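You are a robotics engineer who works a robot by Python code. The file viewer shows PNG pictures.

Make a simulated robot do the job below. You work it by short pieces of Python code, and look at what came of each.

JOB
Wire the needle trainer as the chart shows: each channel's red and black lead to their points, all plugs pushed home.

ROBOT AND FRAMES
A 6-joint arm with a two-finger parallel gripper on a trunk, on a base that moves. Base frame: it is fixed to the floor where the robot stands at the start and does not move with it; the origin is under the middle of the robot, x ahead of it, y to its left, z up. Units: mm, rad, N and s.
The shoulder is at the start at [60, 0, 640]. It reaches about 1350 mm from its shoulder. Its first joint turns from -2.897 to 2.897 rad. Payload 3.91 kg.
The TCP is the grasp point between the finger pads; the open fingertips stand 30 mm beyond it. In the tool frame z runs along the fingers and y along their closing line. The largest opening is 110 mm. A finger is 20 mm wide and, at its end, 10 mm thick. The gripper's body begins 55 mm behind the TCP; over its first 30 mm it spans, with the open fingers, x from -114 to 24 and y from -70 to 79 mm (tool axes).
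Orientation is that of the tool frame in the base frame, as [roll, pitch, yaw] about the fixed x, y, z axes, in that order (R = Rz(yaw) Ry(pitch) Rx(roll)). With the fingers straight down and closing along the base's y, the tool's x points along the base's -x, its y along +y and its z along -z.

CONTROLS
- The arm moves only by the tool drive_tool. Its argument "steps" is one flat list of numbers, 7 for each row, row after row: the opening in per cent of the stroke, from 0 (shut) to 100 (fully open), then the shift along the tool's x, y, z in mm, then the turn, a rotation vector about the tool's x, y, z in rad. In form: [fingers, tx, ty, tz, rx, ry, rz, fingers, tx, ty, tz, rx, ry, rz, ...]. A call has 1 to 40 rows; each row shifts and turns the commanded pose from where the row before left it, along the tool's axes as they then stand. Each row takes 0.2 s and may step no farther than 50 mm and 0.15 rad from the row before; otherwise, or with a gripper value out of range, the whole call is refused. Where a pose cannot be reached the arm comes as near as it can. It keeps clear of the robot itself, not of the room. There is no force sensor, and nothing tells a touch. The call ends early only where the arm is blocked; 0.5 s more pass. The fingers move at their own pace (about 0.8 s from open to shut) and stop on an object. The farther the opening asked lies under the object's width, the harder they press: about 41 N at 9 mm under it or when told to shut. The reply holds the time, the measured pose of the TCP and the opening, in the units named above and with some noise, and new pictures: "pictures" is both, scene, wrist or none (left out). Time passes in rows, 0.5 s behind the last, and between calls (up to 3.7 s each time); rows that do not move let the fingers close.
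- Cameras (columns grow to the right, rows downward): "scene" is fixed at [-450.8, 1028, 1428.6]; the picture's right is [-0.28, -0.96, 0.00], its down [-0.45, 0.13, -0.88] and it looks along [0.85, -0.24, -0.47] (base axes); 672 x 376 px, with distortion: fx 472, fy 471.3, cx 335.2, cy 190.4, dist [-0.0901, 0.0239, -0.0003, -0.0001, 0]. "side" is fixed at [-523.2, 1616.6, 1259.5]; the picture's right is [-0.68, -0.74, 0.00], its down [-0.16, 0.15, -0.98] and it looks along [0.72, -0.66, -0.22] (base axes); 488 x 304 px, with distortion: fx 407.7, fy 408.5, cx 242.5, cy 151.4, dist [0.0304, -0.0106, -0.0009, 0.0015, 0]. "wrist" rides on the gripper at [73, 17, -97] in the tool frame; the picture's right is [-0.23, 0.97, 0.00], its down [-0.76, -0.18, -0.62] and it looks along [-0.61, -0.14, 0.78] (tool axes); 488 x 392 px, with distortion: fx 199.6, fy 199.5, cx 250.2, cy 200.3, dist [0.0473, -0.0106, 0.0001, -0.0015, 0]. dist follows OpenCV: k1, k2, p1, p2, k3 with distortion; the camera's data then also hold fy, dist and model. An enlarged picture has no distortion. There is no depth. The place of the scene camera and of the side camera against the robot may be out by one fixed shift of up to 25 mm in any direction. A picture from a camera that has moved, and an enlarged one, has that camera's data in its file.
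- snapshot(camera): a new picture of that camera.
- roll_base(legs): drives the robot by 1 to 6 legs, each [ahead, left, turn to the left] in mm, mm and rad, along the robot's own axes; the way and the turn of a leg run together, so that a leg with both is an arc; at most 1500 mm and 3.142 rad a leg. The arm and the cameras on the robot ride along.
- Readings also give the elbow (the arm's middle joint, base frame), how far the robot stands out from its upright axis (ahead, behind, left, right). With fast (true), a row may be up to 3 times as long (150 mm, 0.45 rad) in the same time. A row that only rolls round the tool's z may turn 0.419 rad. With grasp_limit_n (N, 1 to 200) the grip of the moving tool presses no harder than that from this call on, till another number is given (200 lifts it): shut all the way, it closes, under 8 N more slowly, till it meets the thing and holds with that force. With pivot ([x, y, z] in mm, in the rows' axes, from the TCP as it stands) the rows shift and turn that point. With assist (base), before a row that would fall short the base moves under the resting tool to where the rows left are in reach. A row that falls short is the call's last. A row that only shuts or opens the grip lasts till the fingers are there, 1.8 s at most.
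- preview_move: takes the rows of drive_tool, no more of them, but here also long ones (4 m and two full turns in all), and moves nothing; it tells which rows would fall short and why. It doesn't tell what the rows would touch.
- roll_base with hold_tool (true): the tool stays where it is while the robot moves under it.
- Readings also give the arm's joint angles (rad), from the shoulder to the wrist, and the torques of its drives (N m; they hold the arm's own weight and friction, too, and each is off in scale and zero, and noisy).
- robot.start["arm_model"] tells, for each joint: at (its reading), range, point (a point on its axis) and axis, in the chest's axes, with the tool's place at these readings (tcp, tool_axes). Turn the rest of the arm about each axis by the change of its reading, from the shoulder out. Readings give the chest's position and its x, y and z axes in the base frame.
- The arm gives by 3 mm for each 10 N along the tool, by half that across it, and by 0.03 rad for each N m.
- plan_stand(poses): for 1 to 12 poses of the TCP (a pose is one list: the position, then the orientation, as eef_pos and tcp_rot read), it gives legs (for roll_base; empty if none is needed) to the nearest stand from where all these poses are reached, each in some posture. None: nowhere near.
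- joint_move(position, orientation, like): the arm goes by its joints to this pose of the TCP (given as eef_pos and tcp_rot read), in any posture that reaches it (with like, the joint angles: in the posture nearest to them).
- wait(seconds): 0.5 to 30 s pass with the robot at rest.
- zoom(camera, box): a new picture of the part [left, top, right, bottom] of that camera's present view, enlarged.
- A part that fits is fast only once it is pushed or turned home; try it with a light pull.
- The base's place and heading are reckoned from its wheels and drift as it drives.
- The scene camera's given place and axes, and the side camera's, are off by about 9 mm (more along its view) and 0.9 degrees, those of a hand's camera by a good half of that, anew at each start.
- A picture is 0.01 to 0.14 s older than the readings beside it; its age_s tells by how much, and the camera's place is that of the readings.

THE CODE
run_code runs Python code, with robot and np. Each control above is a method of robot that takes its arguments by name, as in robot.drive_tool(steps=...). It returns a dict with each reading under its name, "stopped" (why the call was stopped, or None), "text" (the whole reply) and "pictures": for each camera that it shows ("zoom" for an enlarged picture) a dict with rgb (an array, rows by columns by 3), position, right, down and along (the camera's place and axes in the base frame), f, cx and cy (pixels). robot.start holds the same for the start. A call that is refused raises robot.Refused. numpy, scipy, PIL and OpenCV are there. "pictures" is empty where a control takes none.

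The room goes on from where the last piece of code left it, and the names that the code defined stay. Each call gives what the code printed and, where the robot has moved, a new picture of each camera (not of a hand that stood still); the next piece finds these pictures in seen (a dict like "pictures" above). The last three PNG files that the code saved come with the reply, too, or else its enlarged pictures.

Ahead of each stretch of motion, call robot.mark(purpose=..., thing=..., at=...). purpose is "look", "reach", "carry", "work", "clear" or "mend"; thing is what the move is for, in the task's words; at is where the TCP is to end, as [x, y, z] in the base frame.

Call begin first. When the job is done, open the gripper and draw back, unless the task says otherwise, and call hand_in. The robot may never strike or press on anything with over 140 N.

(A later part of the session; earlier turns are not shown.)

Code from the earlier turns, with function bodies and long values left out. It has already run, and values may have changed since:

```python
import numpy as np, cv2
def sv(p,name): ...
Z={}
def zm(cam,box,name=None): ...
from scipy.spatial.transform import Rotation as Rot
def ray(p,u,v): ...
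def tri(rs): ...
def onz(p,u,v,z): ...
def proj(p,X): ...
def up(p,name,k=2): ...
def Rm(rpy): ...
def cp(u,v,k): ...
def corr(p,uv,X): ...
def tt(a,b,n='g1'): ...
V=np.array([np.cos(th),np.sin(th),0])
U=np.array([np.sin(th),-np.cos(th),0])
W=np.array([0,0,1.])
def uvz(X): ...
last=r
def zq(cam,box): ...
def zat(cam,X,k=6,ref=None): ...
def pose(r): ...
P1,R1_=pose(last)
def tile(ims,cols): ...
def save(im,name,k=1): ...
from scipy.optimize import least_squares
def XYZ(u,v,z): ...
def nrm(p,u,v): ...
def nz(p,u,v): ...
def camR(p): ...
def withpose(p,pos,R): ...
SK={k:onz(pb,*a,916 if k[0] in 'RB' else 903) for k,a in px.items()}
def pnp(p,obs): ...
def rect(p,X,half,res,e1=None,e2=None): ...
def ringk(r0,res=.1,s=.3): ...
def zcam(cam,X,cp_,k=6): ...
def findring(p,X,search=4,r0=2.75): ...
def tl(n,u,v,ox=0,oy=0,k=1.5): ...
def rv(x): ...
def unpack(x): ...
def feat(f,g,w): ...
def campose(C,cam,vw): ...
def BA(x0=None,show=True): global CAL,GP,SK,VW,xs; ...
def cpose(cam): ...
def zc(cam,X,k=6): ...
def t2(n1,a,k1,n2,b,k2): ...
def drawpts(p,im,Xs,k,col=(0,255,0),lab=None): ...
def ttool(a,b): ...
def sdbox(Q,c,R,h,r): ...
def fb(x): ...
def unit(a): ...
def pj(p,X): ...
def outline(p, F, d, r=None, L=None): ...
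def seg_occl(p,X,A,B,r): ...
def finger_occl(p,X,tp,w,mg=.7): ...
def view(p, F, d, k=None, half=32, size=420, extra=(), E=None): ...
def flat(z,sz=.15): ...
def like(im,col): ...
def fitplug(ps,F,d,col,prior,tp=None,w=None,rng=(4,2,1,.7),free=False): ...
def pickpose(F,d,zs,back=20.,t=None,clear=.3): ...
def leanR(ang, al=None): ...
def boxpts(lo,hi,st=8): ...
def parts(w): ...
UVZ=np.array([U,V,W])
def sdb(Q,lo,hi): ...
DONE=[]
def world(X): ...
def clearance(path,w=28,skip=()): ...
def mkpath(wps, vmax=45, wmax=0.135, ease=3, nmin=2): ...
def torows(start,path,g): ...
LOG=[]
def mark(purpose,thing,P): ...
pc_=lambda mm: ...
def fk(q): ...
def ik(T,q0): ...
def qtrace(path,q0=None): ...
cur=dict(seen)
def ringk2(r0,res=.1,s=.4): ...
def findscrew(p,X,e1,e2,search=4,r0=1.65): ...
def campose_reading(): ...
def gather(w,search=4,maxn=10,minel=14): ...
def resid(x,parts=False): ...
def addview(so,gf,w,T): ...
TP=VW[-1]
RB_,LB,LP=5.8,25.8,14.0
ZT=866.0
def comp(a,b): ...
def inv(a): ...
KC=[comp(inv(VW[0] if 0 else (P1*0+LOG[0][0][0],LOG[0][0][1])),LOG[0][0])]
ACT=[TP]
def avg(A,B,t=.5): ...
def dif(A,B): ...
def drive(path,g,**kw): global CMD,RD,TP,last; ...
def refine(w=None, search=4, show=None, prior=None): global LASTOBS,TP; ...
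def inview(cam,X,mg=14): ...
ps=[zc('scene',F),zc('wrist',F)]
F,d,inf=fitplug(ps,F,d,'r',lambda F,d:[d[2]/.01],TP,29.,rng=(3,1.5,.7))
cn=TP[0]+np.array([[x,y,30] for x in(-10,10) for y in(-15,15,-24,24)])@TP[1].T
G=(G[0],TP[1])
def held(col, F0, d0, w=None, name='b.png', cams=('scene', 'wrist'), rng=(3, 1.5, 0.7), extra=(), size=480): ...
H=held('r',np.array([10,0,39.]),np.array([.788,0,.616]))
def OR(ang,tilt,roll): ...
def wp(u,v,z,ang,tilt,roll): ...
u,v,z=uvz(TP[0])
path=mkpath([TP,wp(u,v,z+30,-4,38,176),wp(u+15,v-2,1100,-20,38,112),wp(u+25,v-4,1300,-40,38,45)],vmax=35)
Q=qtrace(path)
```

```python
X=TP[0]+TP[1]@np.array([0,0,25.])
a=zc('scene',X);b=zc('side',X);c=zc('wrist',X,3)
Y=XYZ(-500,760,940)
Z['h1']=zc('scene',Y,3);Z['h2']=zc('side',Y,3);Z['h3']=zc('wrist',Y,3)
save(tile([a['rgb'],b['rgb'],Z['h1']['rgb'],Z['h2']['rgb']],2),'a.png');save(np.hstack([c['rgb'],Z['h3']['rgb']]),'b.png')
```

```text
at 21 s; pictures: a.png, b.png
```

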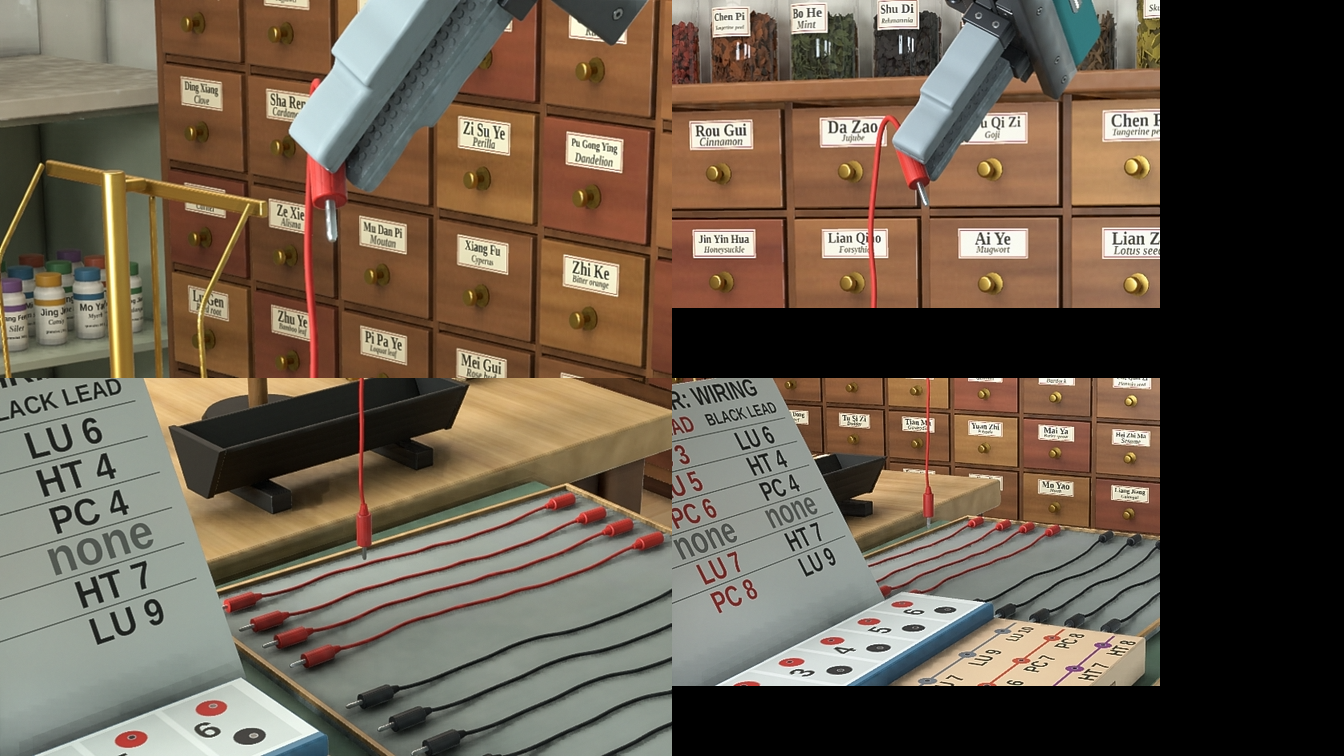

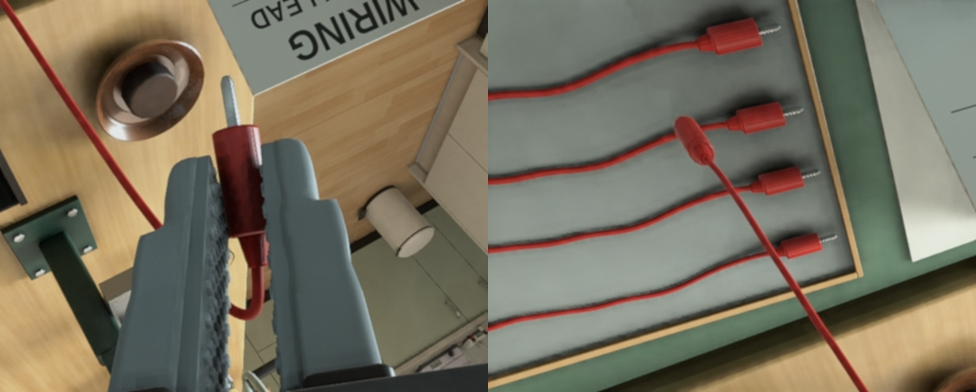

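```python
print(t2('h1',(364,181),1,'h2',(256,149),1),uvz(TP[0]))
H=held('r',*H,name=None)
def insR(H,ang):
    # tool orientation that stands the held plug upright, the hand leaning toward ang
    R=leanR(ang,np.arctan2(H[1][0],H[1][2]));e=R@H[1];ax=np.cross(e,-W);return rv(ax)@R
def above(k,H,ang,h):
    R=insR(H,ang);return SK[k]+h*W-R@(H[0]+LP*H[1]),R
pre=above('PC3',H,-5,12);print(uvz(pre[0]))
path=mkpath([TP,wp(-570,630,1305,-38,40,30),wp(-645,535,1290,-32,42,15),wp(-700,525,1225,-25,45,8),wp(-830,522,1105,-12,50,0),wp(-925,530,1005,-6,51,0),pre],vmax=28)
print(len(path),clearance(path,11));Q=qtrace(path)
```

```text
(array([-474.2 ,  757.91,  940.28]), np.float64(0.25)) [-484.28  709.66 1300.26]
held F [10.1   0.2  38.45] alpha 50.6 dy 0.007 tip [20.92  0.29 47.34] [23, 12] 0.1
[-953.31  533.15  954.06]
29 {'fing': (31.4, 'arm', 28), 'hand': (63.8, 'box', 28), 'brown': (140.2, 'arm', 28), 'cam': (47.7, 'arm', 28), 'wrist': (102.6, 'arm', 28)}
q min [-0.26 -0.27  0.    1.02  0.65  1.09 -1.66] max [ 0.45  0.18  0.    2.09  0.97  1.72 -0.38] step [0.04 0.04 0.   0.06 0.02 0.04 0.08]
at 21 s; pictures: 208_zoom.png, 209_zoom.png
```

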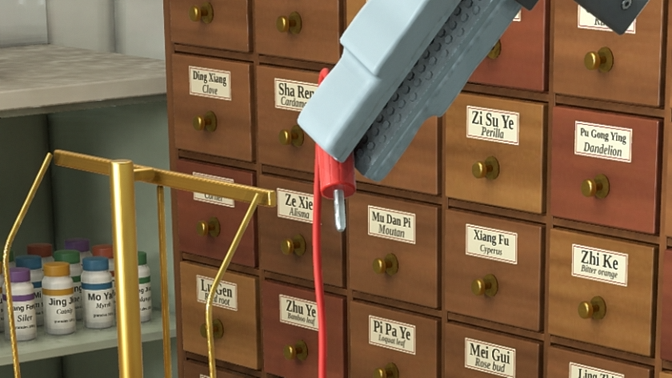

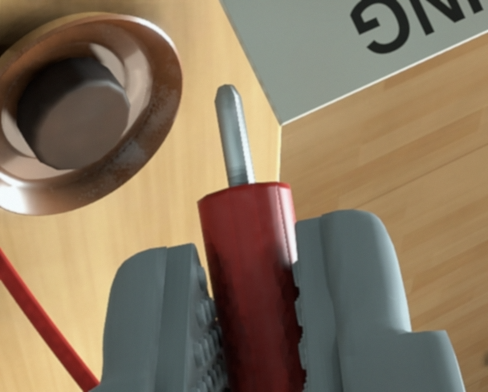

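```python
path=mkpath([TP,wp(-570,625,1305,-38,40,30),wp(-640,528,1290,-32,42,15),wp(-695,520,1225,-25,45,8),wp(-835,520,1105,-12,50,0),wp(-925,530,1005,-6,51,0),pre],vmax=28)
mark('carry','red lead plug to PC 3',pre[0])
drive(path,0)
refine(show='a.png')
H=held('r',*H,extra=[(SK['PC3'][None],(255,0,255))],cams=('scene','wrist','side'))
print('tip-socket',uvz(TP[0]+TP[1]@(H[0]+LP*H[1])-SK['PC3']),uvz(TP[1]@H[1]))
```

```text
t 27.7 read [-953.21  530.26  953.4 ] err [ 0.09 -2.89 -0.66 -0.98  2.24  5.76] w 10.7 q [-0.26, -0.162, 0.0, 2.089, 0.967, 1.091, -1.663]
refine: rings 5 / 5 screws 3 / 4 shift [ 0.36 -0.45 -0.32  1.26 -2.52 -0.94] sd 0.07 vs cmd [ 0.45 -3.34 -0.98  0.27 -0.28  4.83]
held F [ 9.94  0.01 38.75] alpha 51.4 dy 0.006 tip [20.89  0.1  47.47] [30, 13, 31] 0.09
tip-socket [ 0.35 -3.23 10.96] [ 0.02  0.   -1.  ]
at 28 s; pictures: scene, wrist, side, a.png, b.png
```

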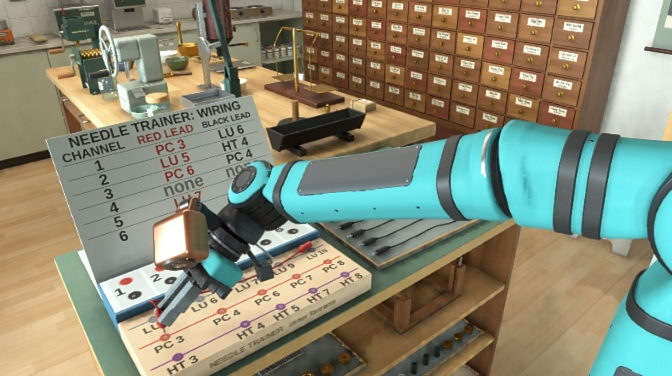

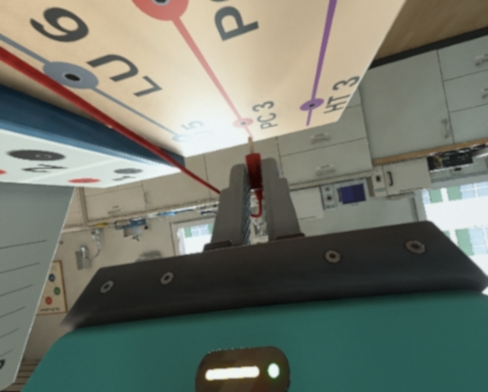

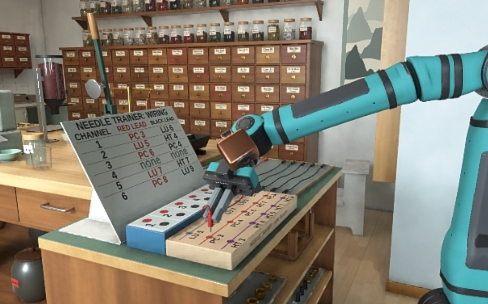

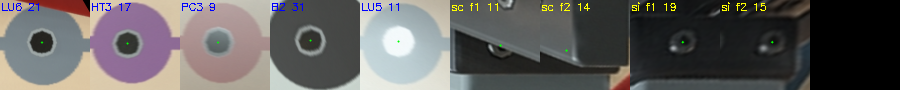

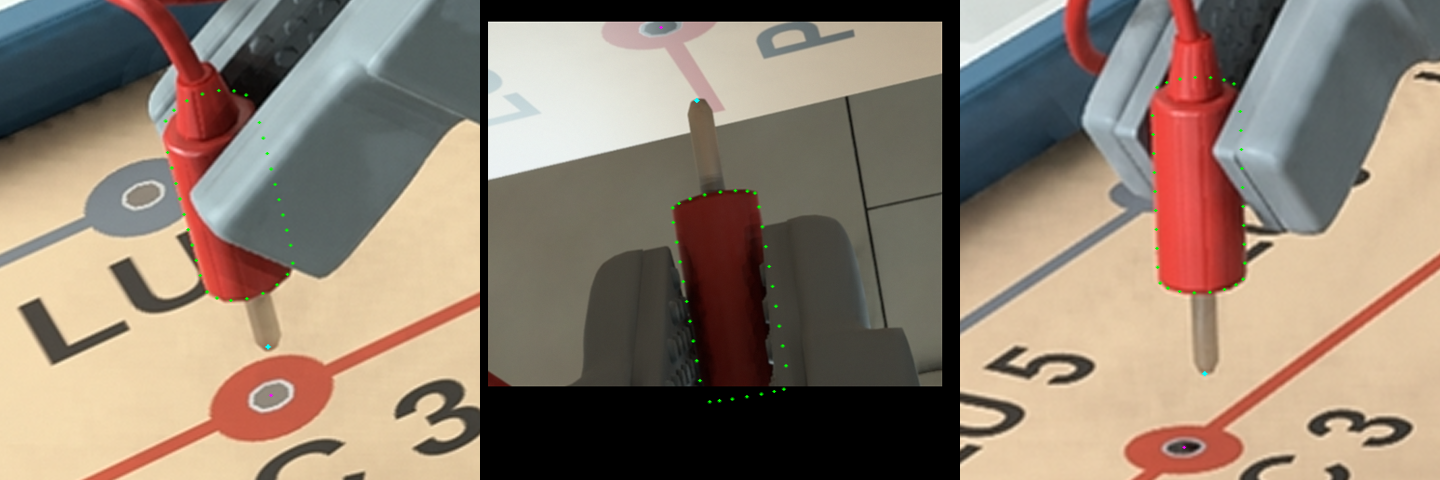

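```python
def tipoff(k): 
    o=uvz(TP[0]+TP[1]@(H[0]+LP*H[1])-SK[k]);print('tip-socket',o,'dir',uvz(TP[1]@H[1])[:2]*57.3);return o
T=above('PC3',H,-5,2.5)
drive([avg(TP,T,.6),T],0)
refine()
H=held('r',*H,extra=[(SK['PC3'][None],(255,0,255))],cams=('scene','wrist','side'),size=360)
tipoff('PC3')
```

```text
t 28.7 read [-952.27  532.32  945.16] err [ 0.24 -0.61  0.9  -3.59  1.04 -2.09] w 10.7 q [-0.253, -0.155, 0.0, 2.103, 0.991, 1.079, -1.686]
refine: rings 3 / 3 screws 3 / 4 shift [ 0.26  0.36 -0.98  2.62 -1.74  0.43] sd 0.05 vs cmd [ 0.5  -0.25 -0.08 -0.96 -0.69 -1.66]
held F [10.11 -0.1  38.59] alpha 52.0 dy 0.0 tip [21.14 -0.1  47.2 ] [30, 14, 31] 0.09
tip-socket [ 0.93 -0.1   2.37] dir [0.63 0.23]
at 29 s; pictures: scene, wrist, side, b.png
```

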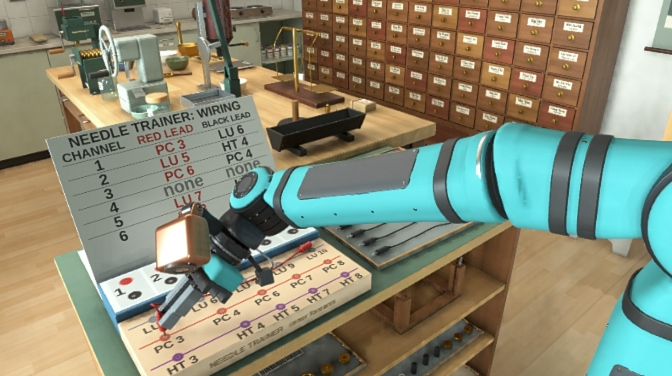

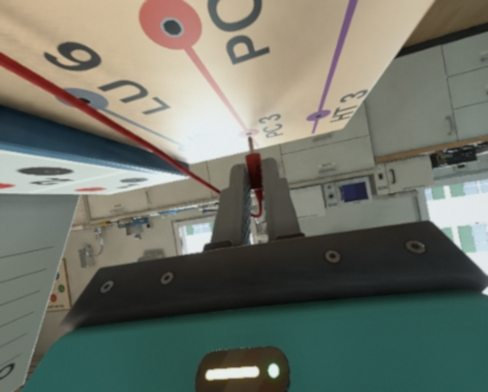

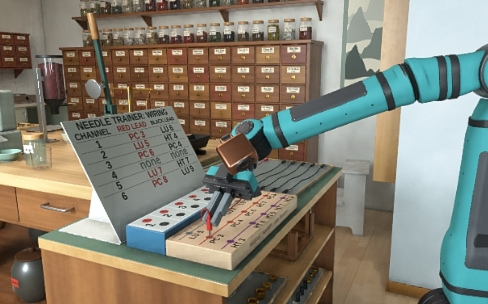

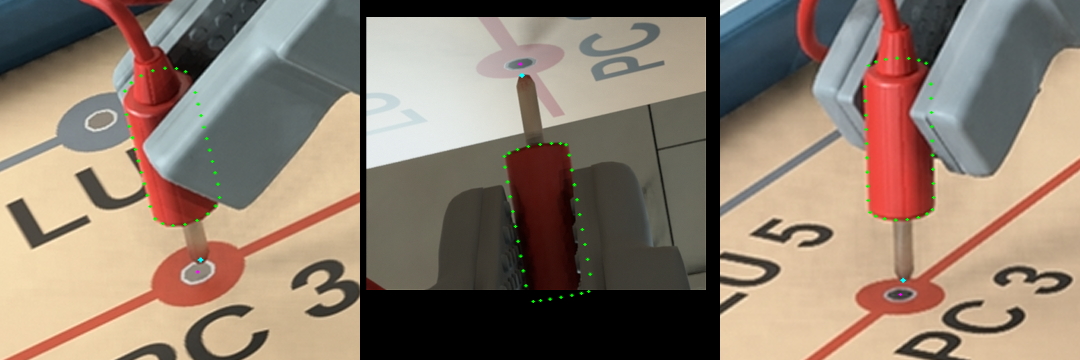

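```python
def step(d): return (TP[0]+XYZ(*d),TP[1])
mark('work','red lead plug into PC 3',step([-.6,.1,-16.4])[0])
drive([step([-.6,.1,-1.5]),step([-.6,.1,-4]),step([-.6,.1,-7]),step([-.6,.1,-10])],0)
refine()
H=held('r',*H,extra=[(SK['PC3'][None],(255,0,255))],cams=('scene','wrist','side'),size=360)
tipoff('PC3');print(last['joint torques'])
```

```text
t 30.1 read [-953.49  532.99  936.33] err [-0.88  0.22  2.15 -2.13  2.8   0.32] w 10.7 q [-0.253, -0.148, 0.0, 2.115, 1.004, 1.07, -1.705]
refine: rings 1 / 1 screws 3 / 4 shift [ 0.7   0.12 -1.24  2.89 -0.06  1.34] sd 0.16 vs cmd [-0.18  0.34  0.91  0.76  2.74  1.67]
held F [10.12 -0.1  38.53] alpha 52.1 dy -0.003 tip [21.17 -0.15 47.12] [30, 14, 31] 0.08
tip-socket [ 0.1   0.38 -6.63] dir [0.6  0.44]
[0.4, -13.31, 2.72, -20.86, 0.37, -0.29, 0.1]
at 30 s; pictures: scene, wrist, side, b.png
```

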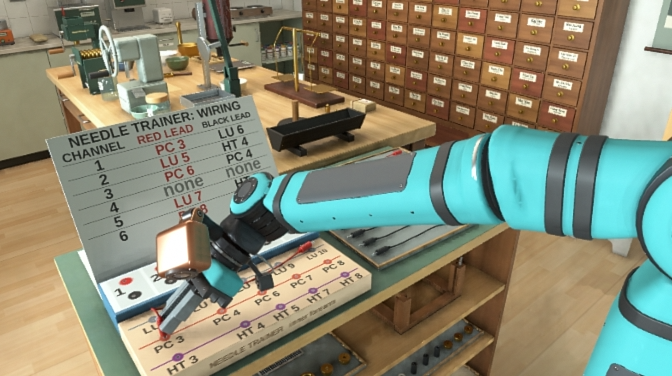

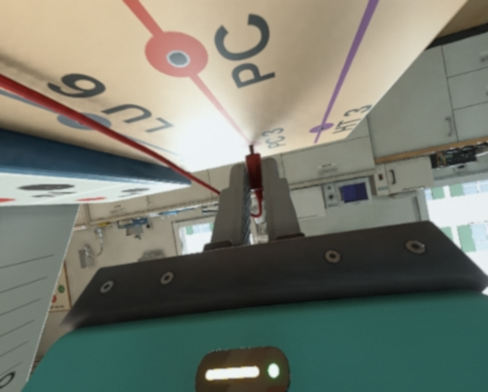

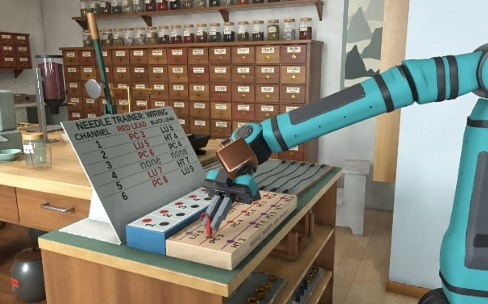

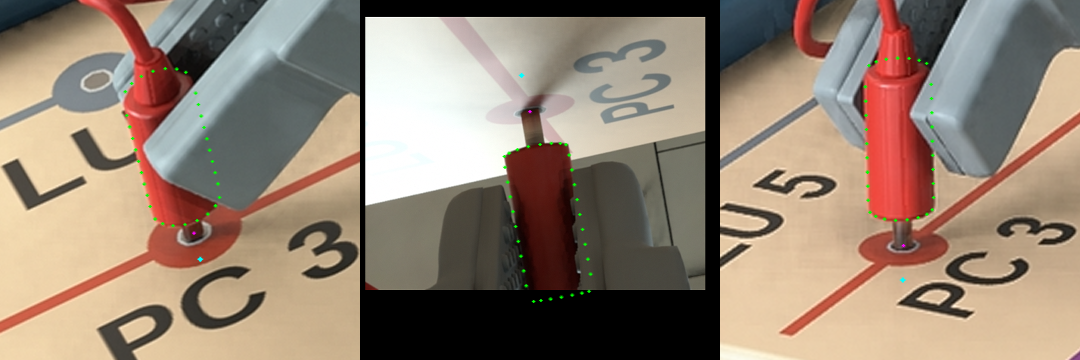

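```python
drive([step([0,0,-3]),step([0,0,-6]),step([0,0,-8]),step([0,0,-9.5])],0)
refine()
H=held('r',*H,extra=[(SK['PC3'][None],(255,0,255))],cams=('scene','wrist','side'),size=360)
tipoff('PC3');print(last['joint torques'])
```

```text
t 31.2 read [-953.65  533.56  927.12] err [-0.87  0.45  1.52 -3.61  3.37  1.21] w 10.7 q [-0.253, -0.141, 0.0, 2.126, 1.014, 1.065, -1.724]
refine: rings 2 / 2 screws 3 / 4 shift [ 1.1  -0.27  0.36  3.83 -1.99 -0.3 ] sd 0.13 vs cmd [0.24 0.18 1.88 0.22 1.38 0.91]
held F [10.06  0.02 38.67] alpha 51.8 dy -0.002 tip [21.07 -0.   47.32] [28, 14, 24] 0.09
tip-socket [  0.03   0.42 -14.25] dir [0.18 0.42]
[2.14, -9.91, 2.5, -17.6, -0.23, -0.9, -0.02]
at 31 s; pictures: scene, wrist, side, b.png
```

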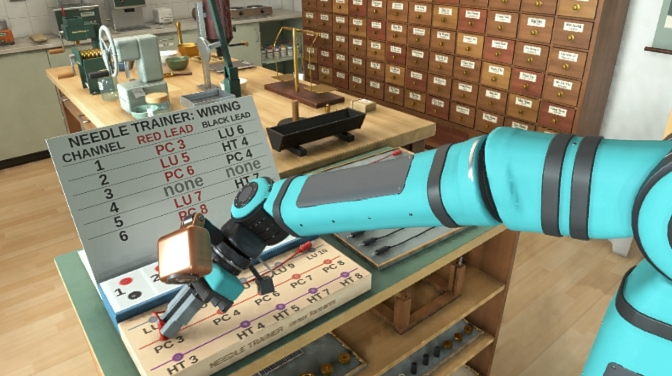

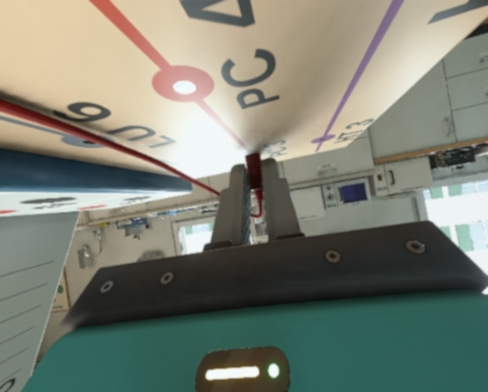

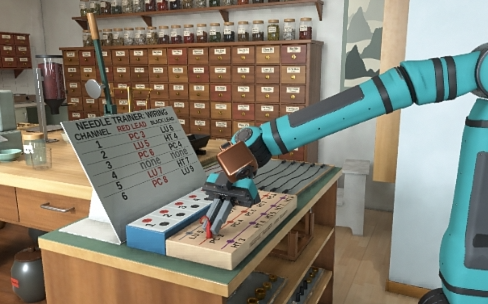

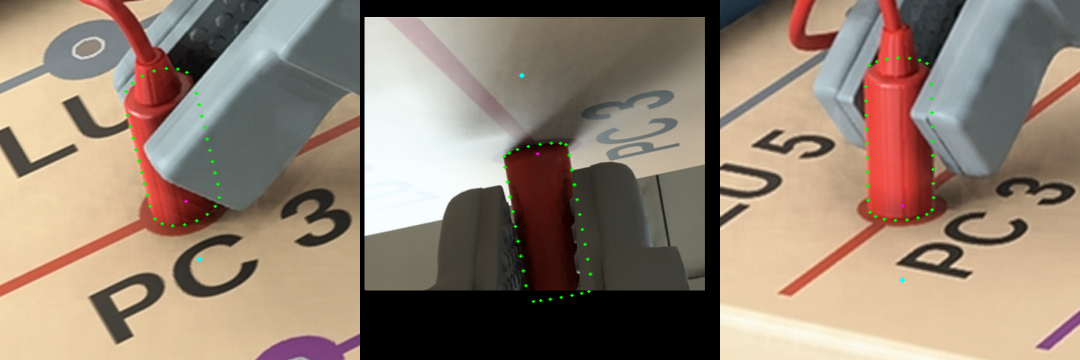

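```python
drive([step([0,0,2.5]),step([0,0,4.4])],0)
refine()
H=held('r',*H,extra=[(SK['PC3'][None],(255,0,255))],cams=('scene','wrist','side'),size=360)
tipoff('PC3');print(last['joint torques'])
```

```text
t 31.7 read [-954.02  533.9   927.34] err [-1.47  0.6  -4.54 -2.64 -3.98 -1.97] w 10.7 q [-0.253, -0.143, 0.0, 2.126, 1.007, 1.063, -1.719]
refine: rings 2 / 2 screws 3 / 4 shift [ 1.22 -0.53  0.44  1.95 -2.21 -0.93] sd 0.14 vs cmd [-0.25  0.08 -4.1  -0.68 -6.18 -2.91]
held F [10.54  0.18 38.88] alpha 51.9 dy 0.002 tip [21.56  0.21 47.52] [29, 4, 23] 0.08
tip-socket [  0.21   0.32 -14.6 ] dir [0.62 0.13]
[1.21, -15.79, 2.22, -23.49, 1.24, -0.45, -0.06]
at 32 s; pictures: scene, wrist, side, b.png
```

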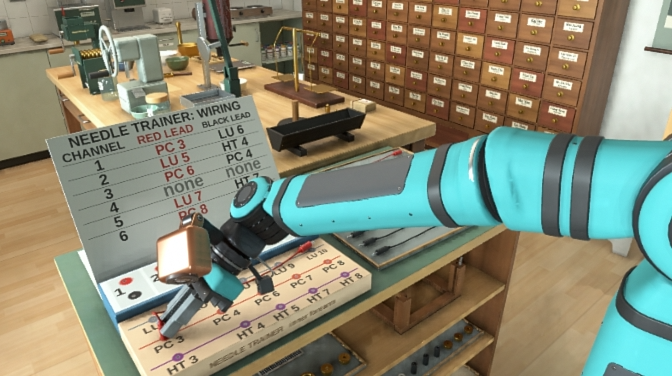

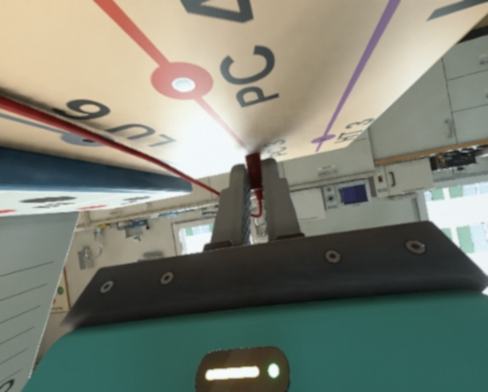

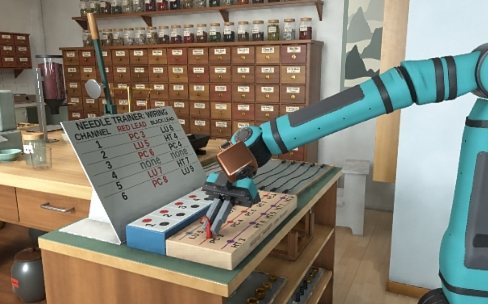

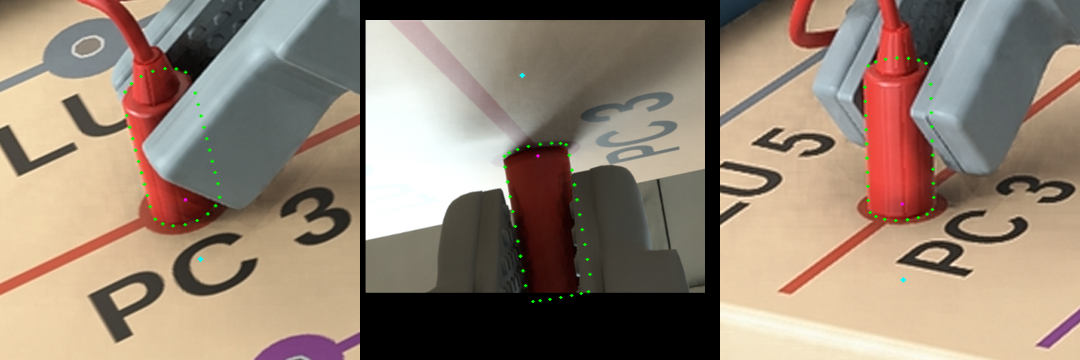

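```python
cur=dict(seen)
def sc_now(): return withpose(cur['scene'],*CAL['scene'])
Y=onz(sc_now(),305,246,901.5);print(uvz(Y))
Z['f']=zc('scene',Y);Z['f2']=zc('side',Y)
save(tile([Z['f']['rgb'],Z['f2']['rgb']],2),'a.png')
```

```text
[-672.8   592.55  901.5 ]
at 32 s; pictures: a.png
```

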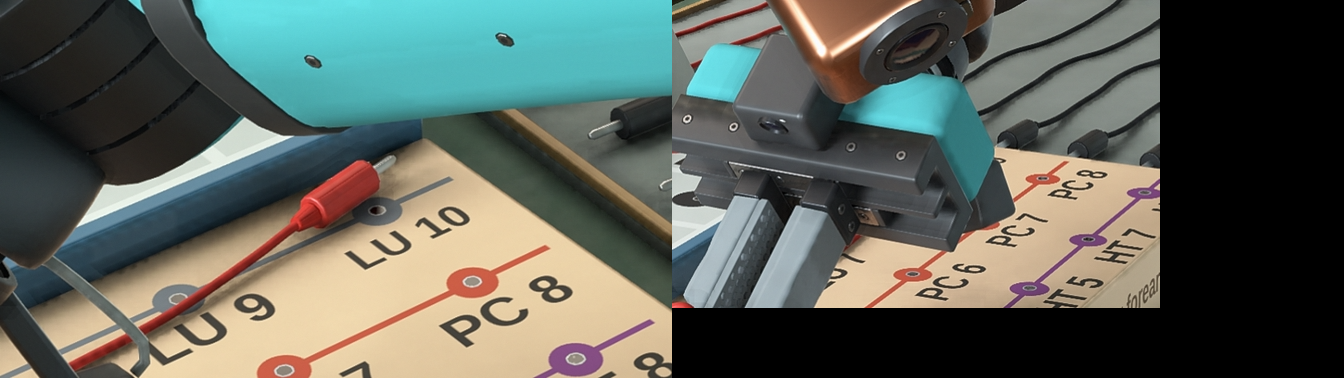

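```python
p=Z['f'];zf=SK['LU10'][2]+5.8
F=onz(p,370,173,zf);d=unit(F-onz(p,312,210,zf))
F,d,inf=fitplug([p],F,d,'r',flat(zf,.05),rng=(3,1.5,.7));print(uvz(F),uvz(d),inf)
print('wall foot',[uvz(onz(p,*q,SK['LU10'][2])) for q in ((423,139),(200,237),(20,317))],'wall top',[uvz(onz(p,*q,910)) for q in ((20,277),(200,196))])
im,g=rect(p,F-15*d,60,.2);save(np.hstack([view(p,F,d,size=601),im]),'a.png')
```

```text
[-661.6   592.44  901.57] [0.97 0.23 0.  ] {'n': [50], 'med': 0.23, 'r': 5.8, 'L': 25.8}
wall foot [array([-628.88,  604.62,  895.77]), array([-717.51,  605.06,  895.77]), array([-782.76,  604.99,  895.77])] wall top [array([-781.4 ,  604.77,  910.  ]), array([-715.77,  606.08,  910.  ])]
at 32 s; pictures: a.png
```

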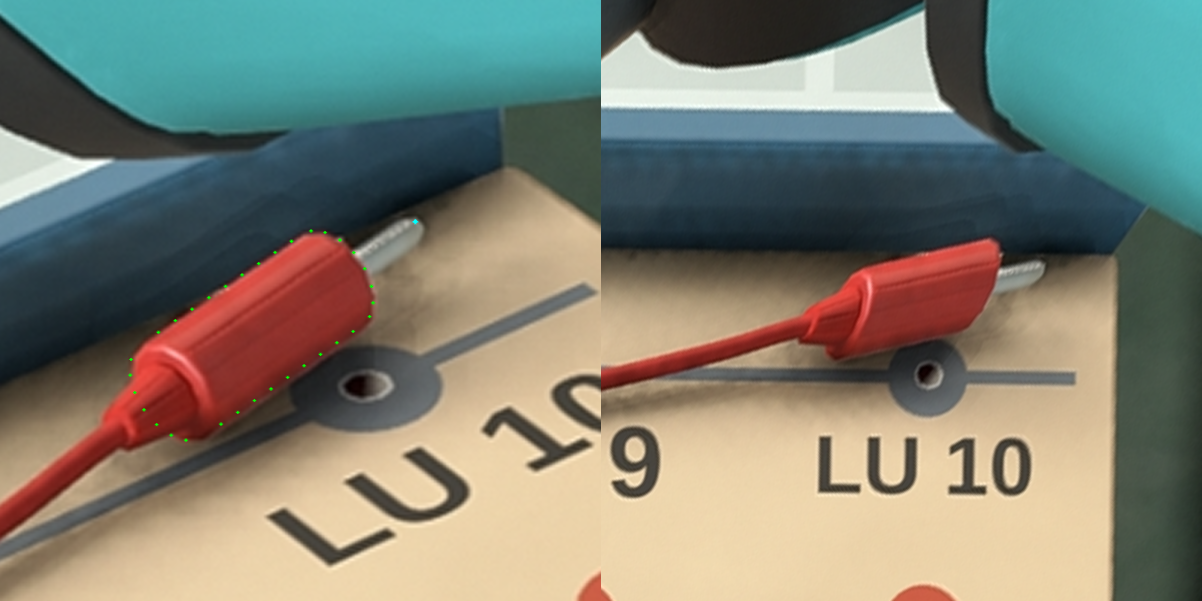

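```python
DONE.append('PC3');FP=(F,d);ZA=SK['LU10'][2]
def world(X):
    Q=X@UVZ.T;ca,sa=np.cos(.483),np.sin(.483)
    Qc=np.stack([Q[:,0],(Q[:,1]-728)*ca-(Q[:,2]-860)*sa,(Q[:,1]-728)*sa+(Q[:,2]-860)*ca],1)
    Q2=Q.copy();Q2[:,1]+=.0134*(Q[:,0]+667)
    D={'table':sdb(Q,[-1070,425,0],[-90,935,860]),'tray':sdb(Q,[-584,460,850],[-110,915,ZT]),'arm':sdb(Q2,[-1018,454,850],[-626,615,895.8]),
       'box':sdb(Q2,[-1024,605,850],[-624,720,910]),'chart':sdb(Qc,[-1030,0,0],[-610,8,310])}
    for k in DONE:
        s=uvz(SK[k]);a=np.hypot(Q[:,0]-s[0],Q[:,1]-s[1])-6;b=Q[:,2]-s[2]-36
        D[k]=np.hypot(np.maximum(a,0),np.maximum(b,0))+np.minimum(np.maximum(a,b),0)
    return D
dw=unit(U-.0134*V);Cp=F-24*d
G=pickpose(Cp+24*dw,dw,ZA,back=24);G=(G[0]-2.5*V,G[1]);pre=(G[0]+24*W,G[1])
u,v,z=uvz(TP[0]);R=TP[1]
out=(TP[0]+XYZ(18,-2,30),R)
path=mkpath([TP,out,(XYZ(-870,535,1005),avg(TP,pre,.25)[1]),(XYZ(-750,570,990),avg(TP,pre,.85)[1]),pre],vmax=35)
print(len(path),clearance(path[2:],22),clearance([G],18));Q=qtrace(path)
mark('clear','red plug in PC 3',out[0])
path=[step([0,0,-1])]*2+path
robot.mark(purpose='reach',thing='free plug of the channel 1 red lead',at=[float(x) for x in pre[0]])
drive(path,[pc_(22)]*8+[pc_(18)]*(len(path)-8))
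refine()
ps=[zc('scene',F),zc('wrist',F-10*d,5)]
F,d,inf=fitplug(ps,F,d,'r',flat(zf,.5),TP,18,rng=(4,2,1,.7));print(uvz(F),uvz(d),inf)
im,g=rect(ps[1],XYZ(-680,595,910),25,.1);save(np.hstack([view(p,F,d,size=501) for p in ps]+[im]),'a.png')
```

```text
16 {'fing': (10.1, 'box', 13), 'hand': (68.4, 'box', 13), 'brown': (33.4, 'arm', 13), 'cam': (68.8, 'arm', 0), 'wrist': (107.6, 'box', 13)} {'fing': (0.3, 'arm', 0), 'hand': (44.4, 'box', 0), 'brown': (9.4, 'arm', 0), 'cam': (141.4, 'box', 0), 'wrist': (83.9, 'box', 0)}
q min [-0.3  -0.18  0.    1.83 -0.64  1.07 -1.71] max [-0.2  -0.04  0.    2.12  1.    1.52 -1.16] step [0.02 0.02 0.   0.07 0.17 0.06 0.1 ]
t 35.8 read [-696.51  586.08  950.41] err [-0.96  1.51  0.55  1.38  3.16  4.5 ] w 18.5 q [-0.274, -0.049, 0.0, 1.923, -0.635, 1.491, -1.168]
refine: rings 4 / 4 screws 0 / 0 shift [ 0.25  0.14  0.11  0.59 -0.21  1.07] sd 0.15 vs cmd [-0.71  1.65  0.66  1.97  2.94  5.56]
[-661.83  591.72  901.65] [ 0.98  0.22 -0.01] {'n': [39, 52], 'med': 0.18, 'r': 5.8, 'L': 25.8}
at 36 s; pictures: scene, wrist, side, a.png
```

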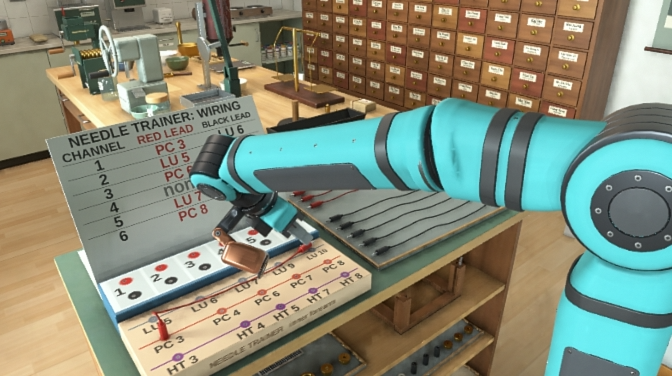

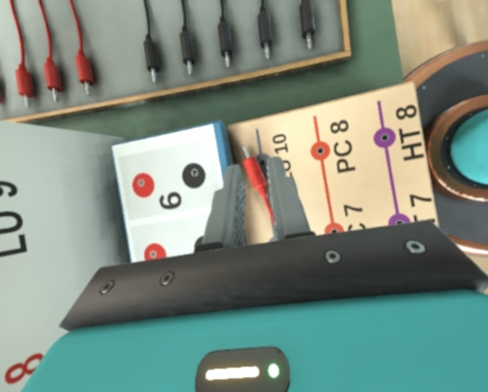

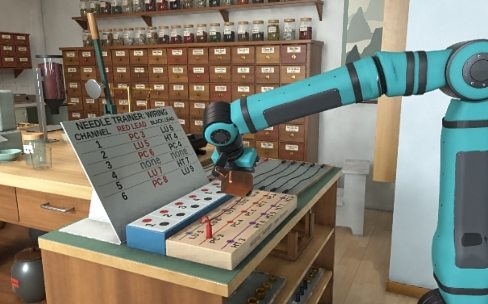

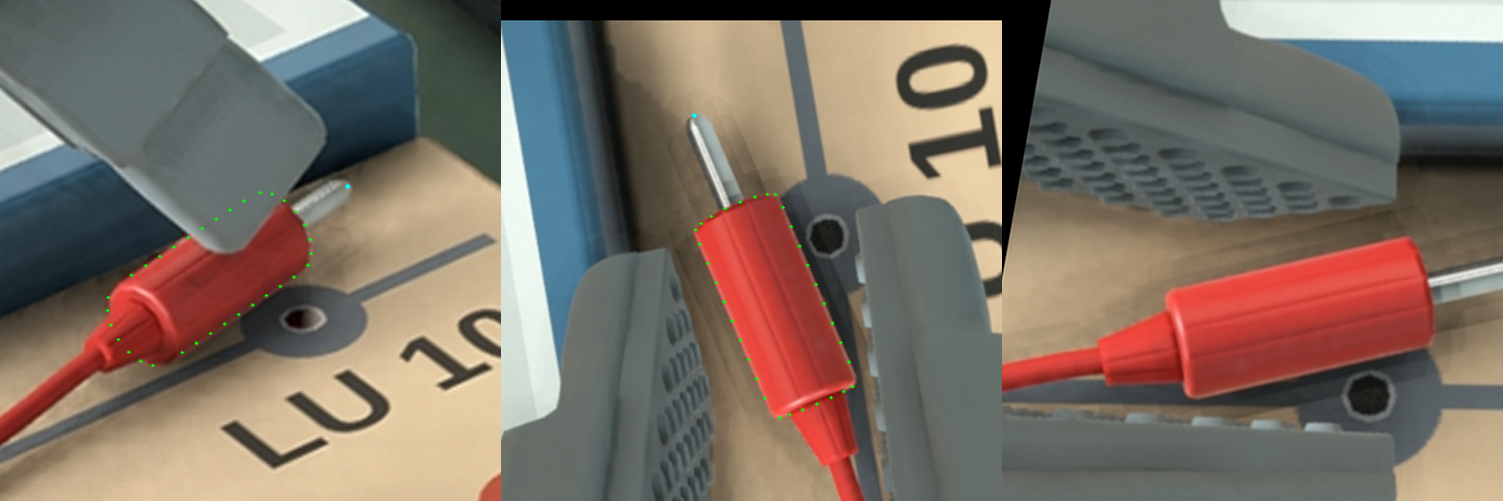

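```python
Cp=F-22.5*d;Cp=Cp+(585.4-Cp@V)*V
G=pickpose(Cp+22.5*dw,dw,ZA,back=22.5)
drive([avg(TP,(G[0]+18*W,G[1]),1),(G[0]+13*W,G[1]),(G[0]+9*W,G[1])],pc_(18))
refine()
e=dif(TP,CMD)
if abs(e[2])<2 and abs(e[1])<1.2:
    drive([(G[0]+4*W,G[1]),(G[0]-.3*W,G[1]),(G[0]-.3*W,G[1])],pc_(18));refine()
    print('corner height',(TP[0]+TP[1]@[-10,0,30])[2]-ZA)
    ps=[zc('scene',F),zc('wrist',F-10*d,5)]
    F,d,inf=fitplug(ps,F,d,'r',flat(zf,.5),TP,18,rng=(2,1,.7));print(uvz(F),uvz(d),inf)
    save(np.hstack([view(p,F,d,size=400) for p in ps]),'a.png')
```

```text
t 36.9 read [-693.95  584.97  933.81] err [ 0.43 -0.57 -1.05  1.74  2.54 -3.48] w 18.5 q [-0.271, -0.044, 0.0, 1.95, -0.635, 1.468, -1.147]
refine: rings 5 / 5 screws 0 / 0 shift [ 0.36 -0.24  0.25  0.21  0.01  1.41] sd 0.11 vs cmd [ 0.79 -0.81 -0.8   1.95  2.55 -2.07]
t 37.9 read [-695.87  585.61  926.52] err [-1.49  0.07  0.95  1.85  1.64 -2.77] w 18.7 q [-0.272, -0.038, 0.0, 1.958, -0.637, 1.459, -1.136]
refine: rings 5 / 5 screws 0 / 0 shift [ 0.96 -0.33 -0.01 -0.68 -0.39 -0.12] sd 0.1 vs cmd [-0.53 -0.27  0.94  1.17  1.25 -2.9 ]
corner height 0.9309610175549778
[-661.76  590.74  901.84] [ 0.98  0.19 -0.  ] {'n': [10, 43], 'med': 0.13, 'r': 5.8, 'L': 25.8}
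at 38 s; pictures: scene, wrist, side, a.png
```

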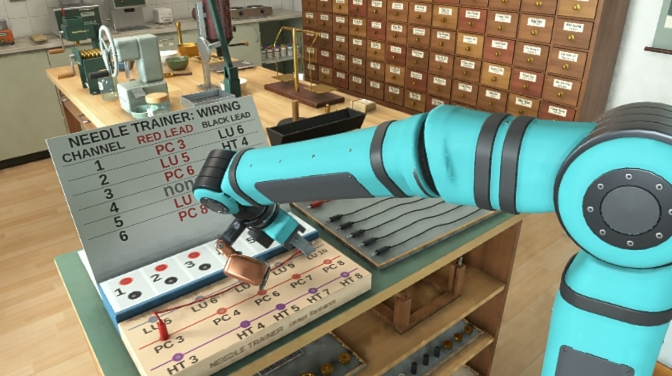

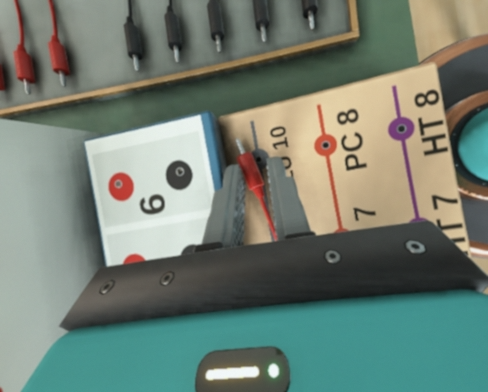

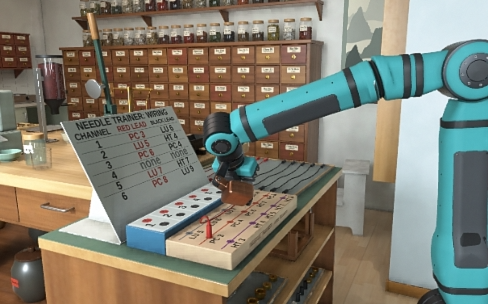

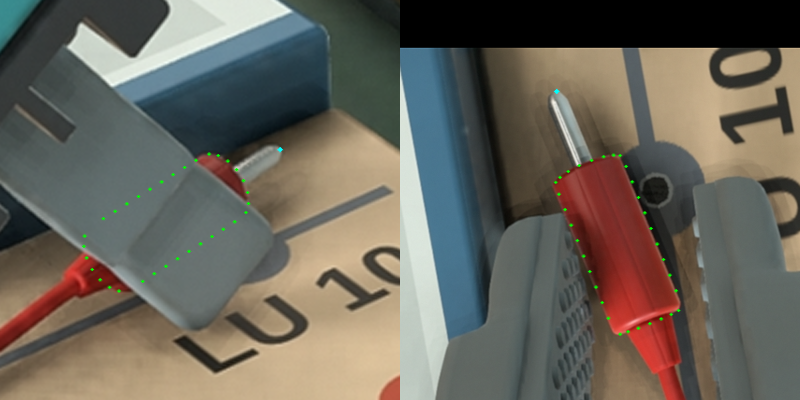

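```python
G=step([.8,.3,-.6]);drive([G,G,G],0)
refine()
H0=(np.array([10.2,0,38.7]),np.array([.788,0,.616]))
H=held('r',*H0,size=360)
```

```text
t 38.5 read [-696.09  585.46  926.63] err [-1.98 -0.11  0.72 -5.07 -5.41  0.3 ] w 10.5 q [-0.274, -0.037, 0.0, 1.958, -0.641, 1.464, -1.138]
refine: rings 4 / 4 screws 0 / 0 shift [ 1.26 -0.2   0.01  0.69 -0.3   1.08] sd 0.1 vs cmd [-0.71 -0.32  0.73 -4.38 -5.72  1.38]
held F [12.03 -0.34 40.18] alpha 53.2 dy -0.013 tip [23.24 -0.52 48.57] [13, 16] 0.08
at 39 s; pictures: scene, wrist, side, b.png
```

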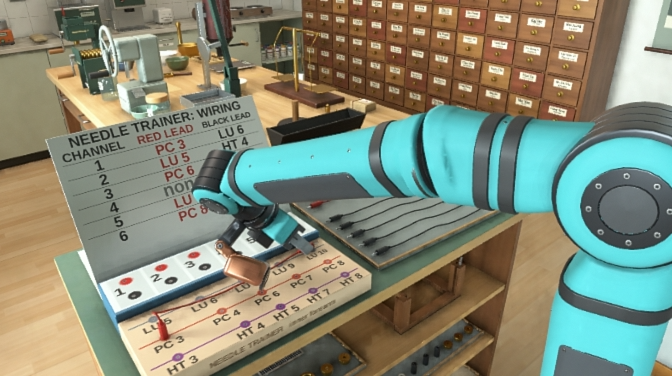

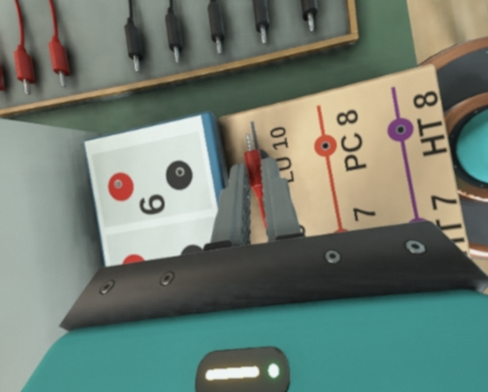

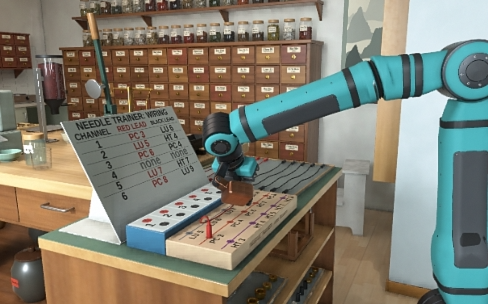

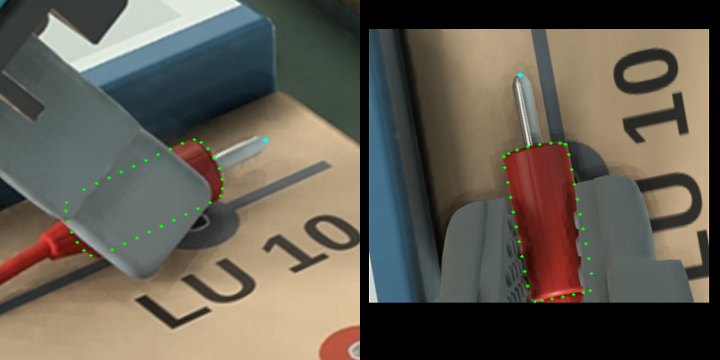

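```python
def OP(t,ang=0):
    # hand pitched about the closing line: t=-38 is the pick-up of a right-pointing plug, t=52 the plugging pose
    return leanR(ang,np.radians(t))
def wq(u,v,z,t,ang=0): return XYZ(u,v,z),OP(t,ang)
pre=above('R1',(H[0],H0[1]),-12,12);u,v,z=uvz(TP[0])
path=mkpath([TP,(TP[0]+XYZ(-8,-2,25),TP[1]),wq(-800,565,1080,-10,-3),wq(-960,550,1190,20,-6),wq(-1045,600,1105,40,-10),wq(-1025,668,1020,50,-12),pre],vmax=36)
print(len(path),clearance(path,11),uvz(pre[0]));Q=qtrace(path)
def cablecheck(path,k,H):
    top=SK[k]+34*W;dd=[np.linalg.norm(P+R@(H[0]-34*H[1])-top) for P,R in path];print('cable span max',round(max(dd)))
cablecheck(path,'PC3',H)
mark('carry','red lead plug to channel 1 red socket',pre[0])
drive(path,0)
def look(k,col,size=360,cams=('scene','wrist','side'),rng=(3,1.5,.7)):
    global H
    refine();H=held(col,*H,extra=[(SK[k][None],(255,0,255))],cams=cams,size=size,rng=rng);return tipoff(k)
look('R1','r')
```

```text
24 {'fing': (5.3, 'box', 0), 'hand': (52.3, 'chart', 23), 'brown': (18.1, 'arm', 0), 'cam': (46.7, 'box', 23), 'wrist': (92.3, 'box', 0)} [-960.74  688.06  970.27]
q min [-0.45 -0.09  0.    1.45 -0.64  1.02 -1.59] max [-0.21  0.07  0.    1.95  0.98  1.67 -1.01] step [0.04 0.03 0.   0.06 0.1  0.1  0.1 ]
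cable span max 285
t 43.8 read [-960.3   688.97  969.92] err [ 0.44  0.91 -0.35  1.17  2.22  3.94] w 10.5 q [-0.215, 0.059, 0.0, 1.836, 0.986, 1.049, -1.595]
refine: rings 4 / 4 screws 3 / 4 shift [-0.01 -0.39 -0.48 -0.   -1.54  1.37] sd 0.11 vs cmd [ 0.43  0.51 -0.83  1.16  0.69  5.3 ]
held F [11.78 -0.16 40.62] alpha 53.7 dy -0.018 tip [23.06 -0.41 48.92] [29, 16, 36] 0.06
tip-socket [ 0.3   0.53 11.13] dir [1.82 0.73]
at 44 s; pictures: scene, wrist, side, b.png
```

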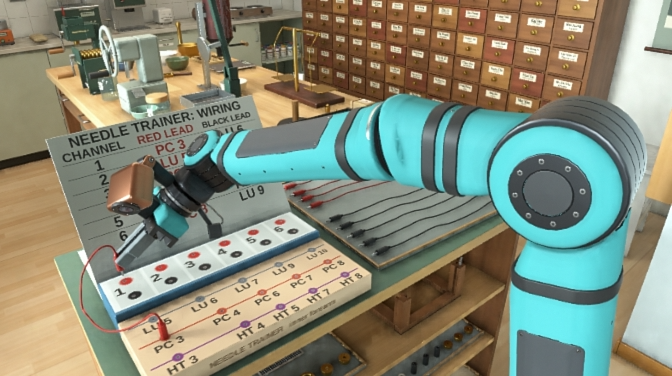

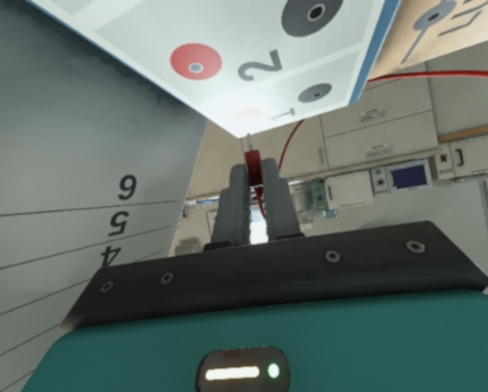

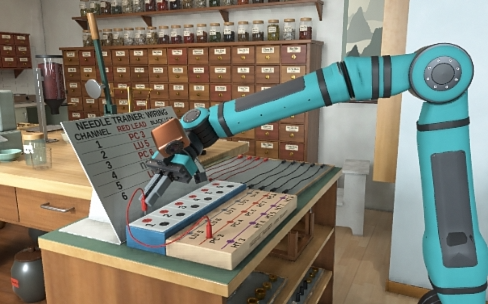

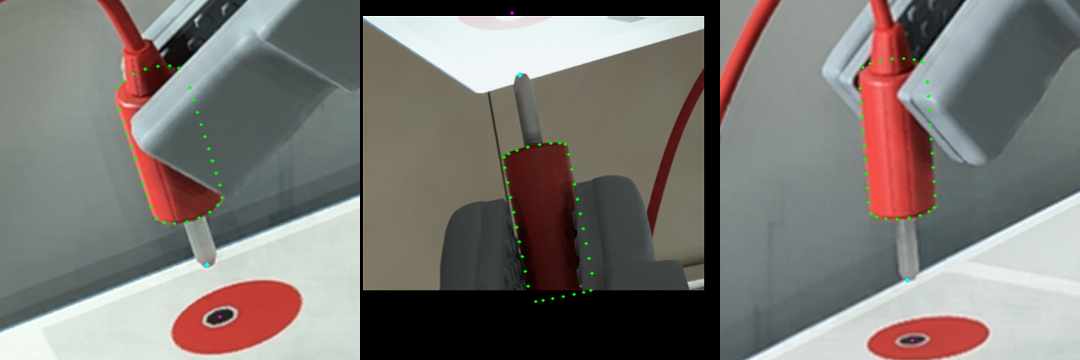

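```python
def align(k,col,ang,h=2.2,**kw):
    T=above(k,H,ang,h);n=max(2,int(np.ceil(np.linalg.norm(T[0]-TP[0])/7)),int(np.ceil(np.linalg.norm(dif(T,TP)[3:])/60)))
    drive([avg(TP,T,1-(1-(i+1)/n)**1.5) for i in range(n)],0);return look(k,col,**kw)
def press(k,col,over=2.8,pull=1.3,**kw):
    o=uvz(TP[0]+TP[1]@(H[0]+LP*H[1])-SK[k]);a,b=-o[0],-o[1];z0=-o[2]
    assert np.hypot(a,b)<1.3 and o[2]<4
    zs=[min(0,z0+1.2),z0-2,z0-6,z0-10,z0-14,z0-14.2-over,z0-14.2-over,z0-14.2-over,z0-14.2-over/3,z0-14.2+pull]
    mark('work',f'{"red" if col=="r" else "black"} plug pushed home in {nm(k)}',step([a,b,z0-14.2])[0])
    drive([step([a,b,z]) for z in zs],0);o=look(k,col,**kw);print('torques',last['joint torques']);return o
def nm(k): return f'channel {k[1]} {"red" if k[0]=="R" else "black"} socket' if k[0] in 'RB' else k[:2]+' '+k[2:]
o=align('R1','r',-12)
if np.hypot(*o[:2])<1.1: press('R1','r')
```

```text
t 44.6 read [-959.07  688.57  960.  ] err [ 0.03  0.06  0.2   0.3  -1.06 -3.44] w 10.5 q [-0.208, 0.065, 0.0, 1.857, 1.026, 1.049, -1.621]
refine: rings 4 / 4 screws 3 / 4 shift [ 0.2   0.11  0.05  0.04 -2.99  0.33] sd 0.09 vs cmd [ 0.23  0.17  0.25  0.34 -4.05 -3.11]
held F [11.63 -0.15 40.84] alpha 53.3 dy -0.016 tip [22.86 -0.37 49.2 ] [31, 16, 36] 0.05
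tip-socket [0.1  0.3  2.35] dir [-0.12 -0.04]
t 47.0 read [-960.37  688.2   943.71] err [-1.4  -0.19 -1.09  3.28  6.84 -5.06] w 10.5 q [-0.208, 0.07, 0.0, 1.881, 1.049, 1.028, -1.655]
refine: rings 3 / 3 screws 3 / 4 shift [ 1.2   0.09 -0.22  0.71 -0.27  1.19] sd 0.08 vs cmd [-0.19 -0.1  -1.31  3.99  6.58 -3.86]
held F [11.98 -0.11 40.67] alpha 54.6 dy -0.022 tip [23.38 -0.41 48.79] [26, 18, 29] 0.12
tip-socket [  0.14   0.09 -14.2 ] dir [0.77 0.28]
torques [-0.53, -30.25, 2.49, -22.34, 0.96, 0.77, 0.15]
at 47 s; pictures: scene, wrist, side, b.png
```

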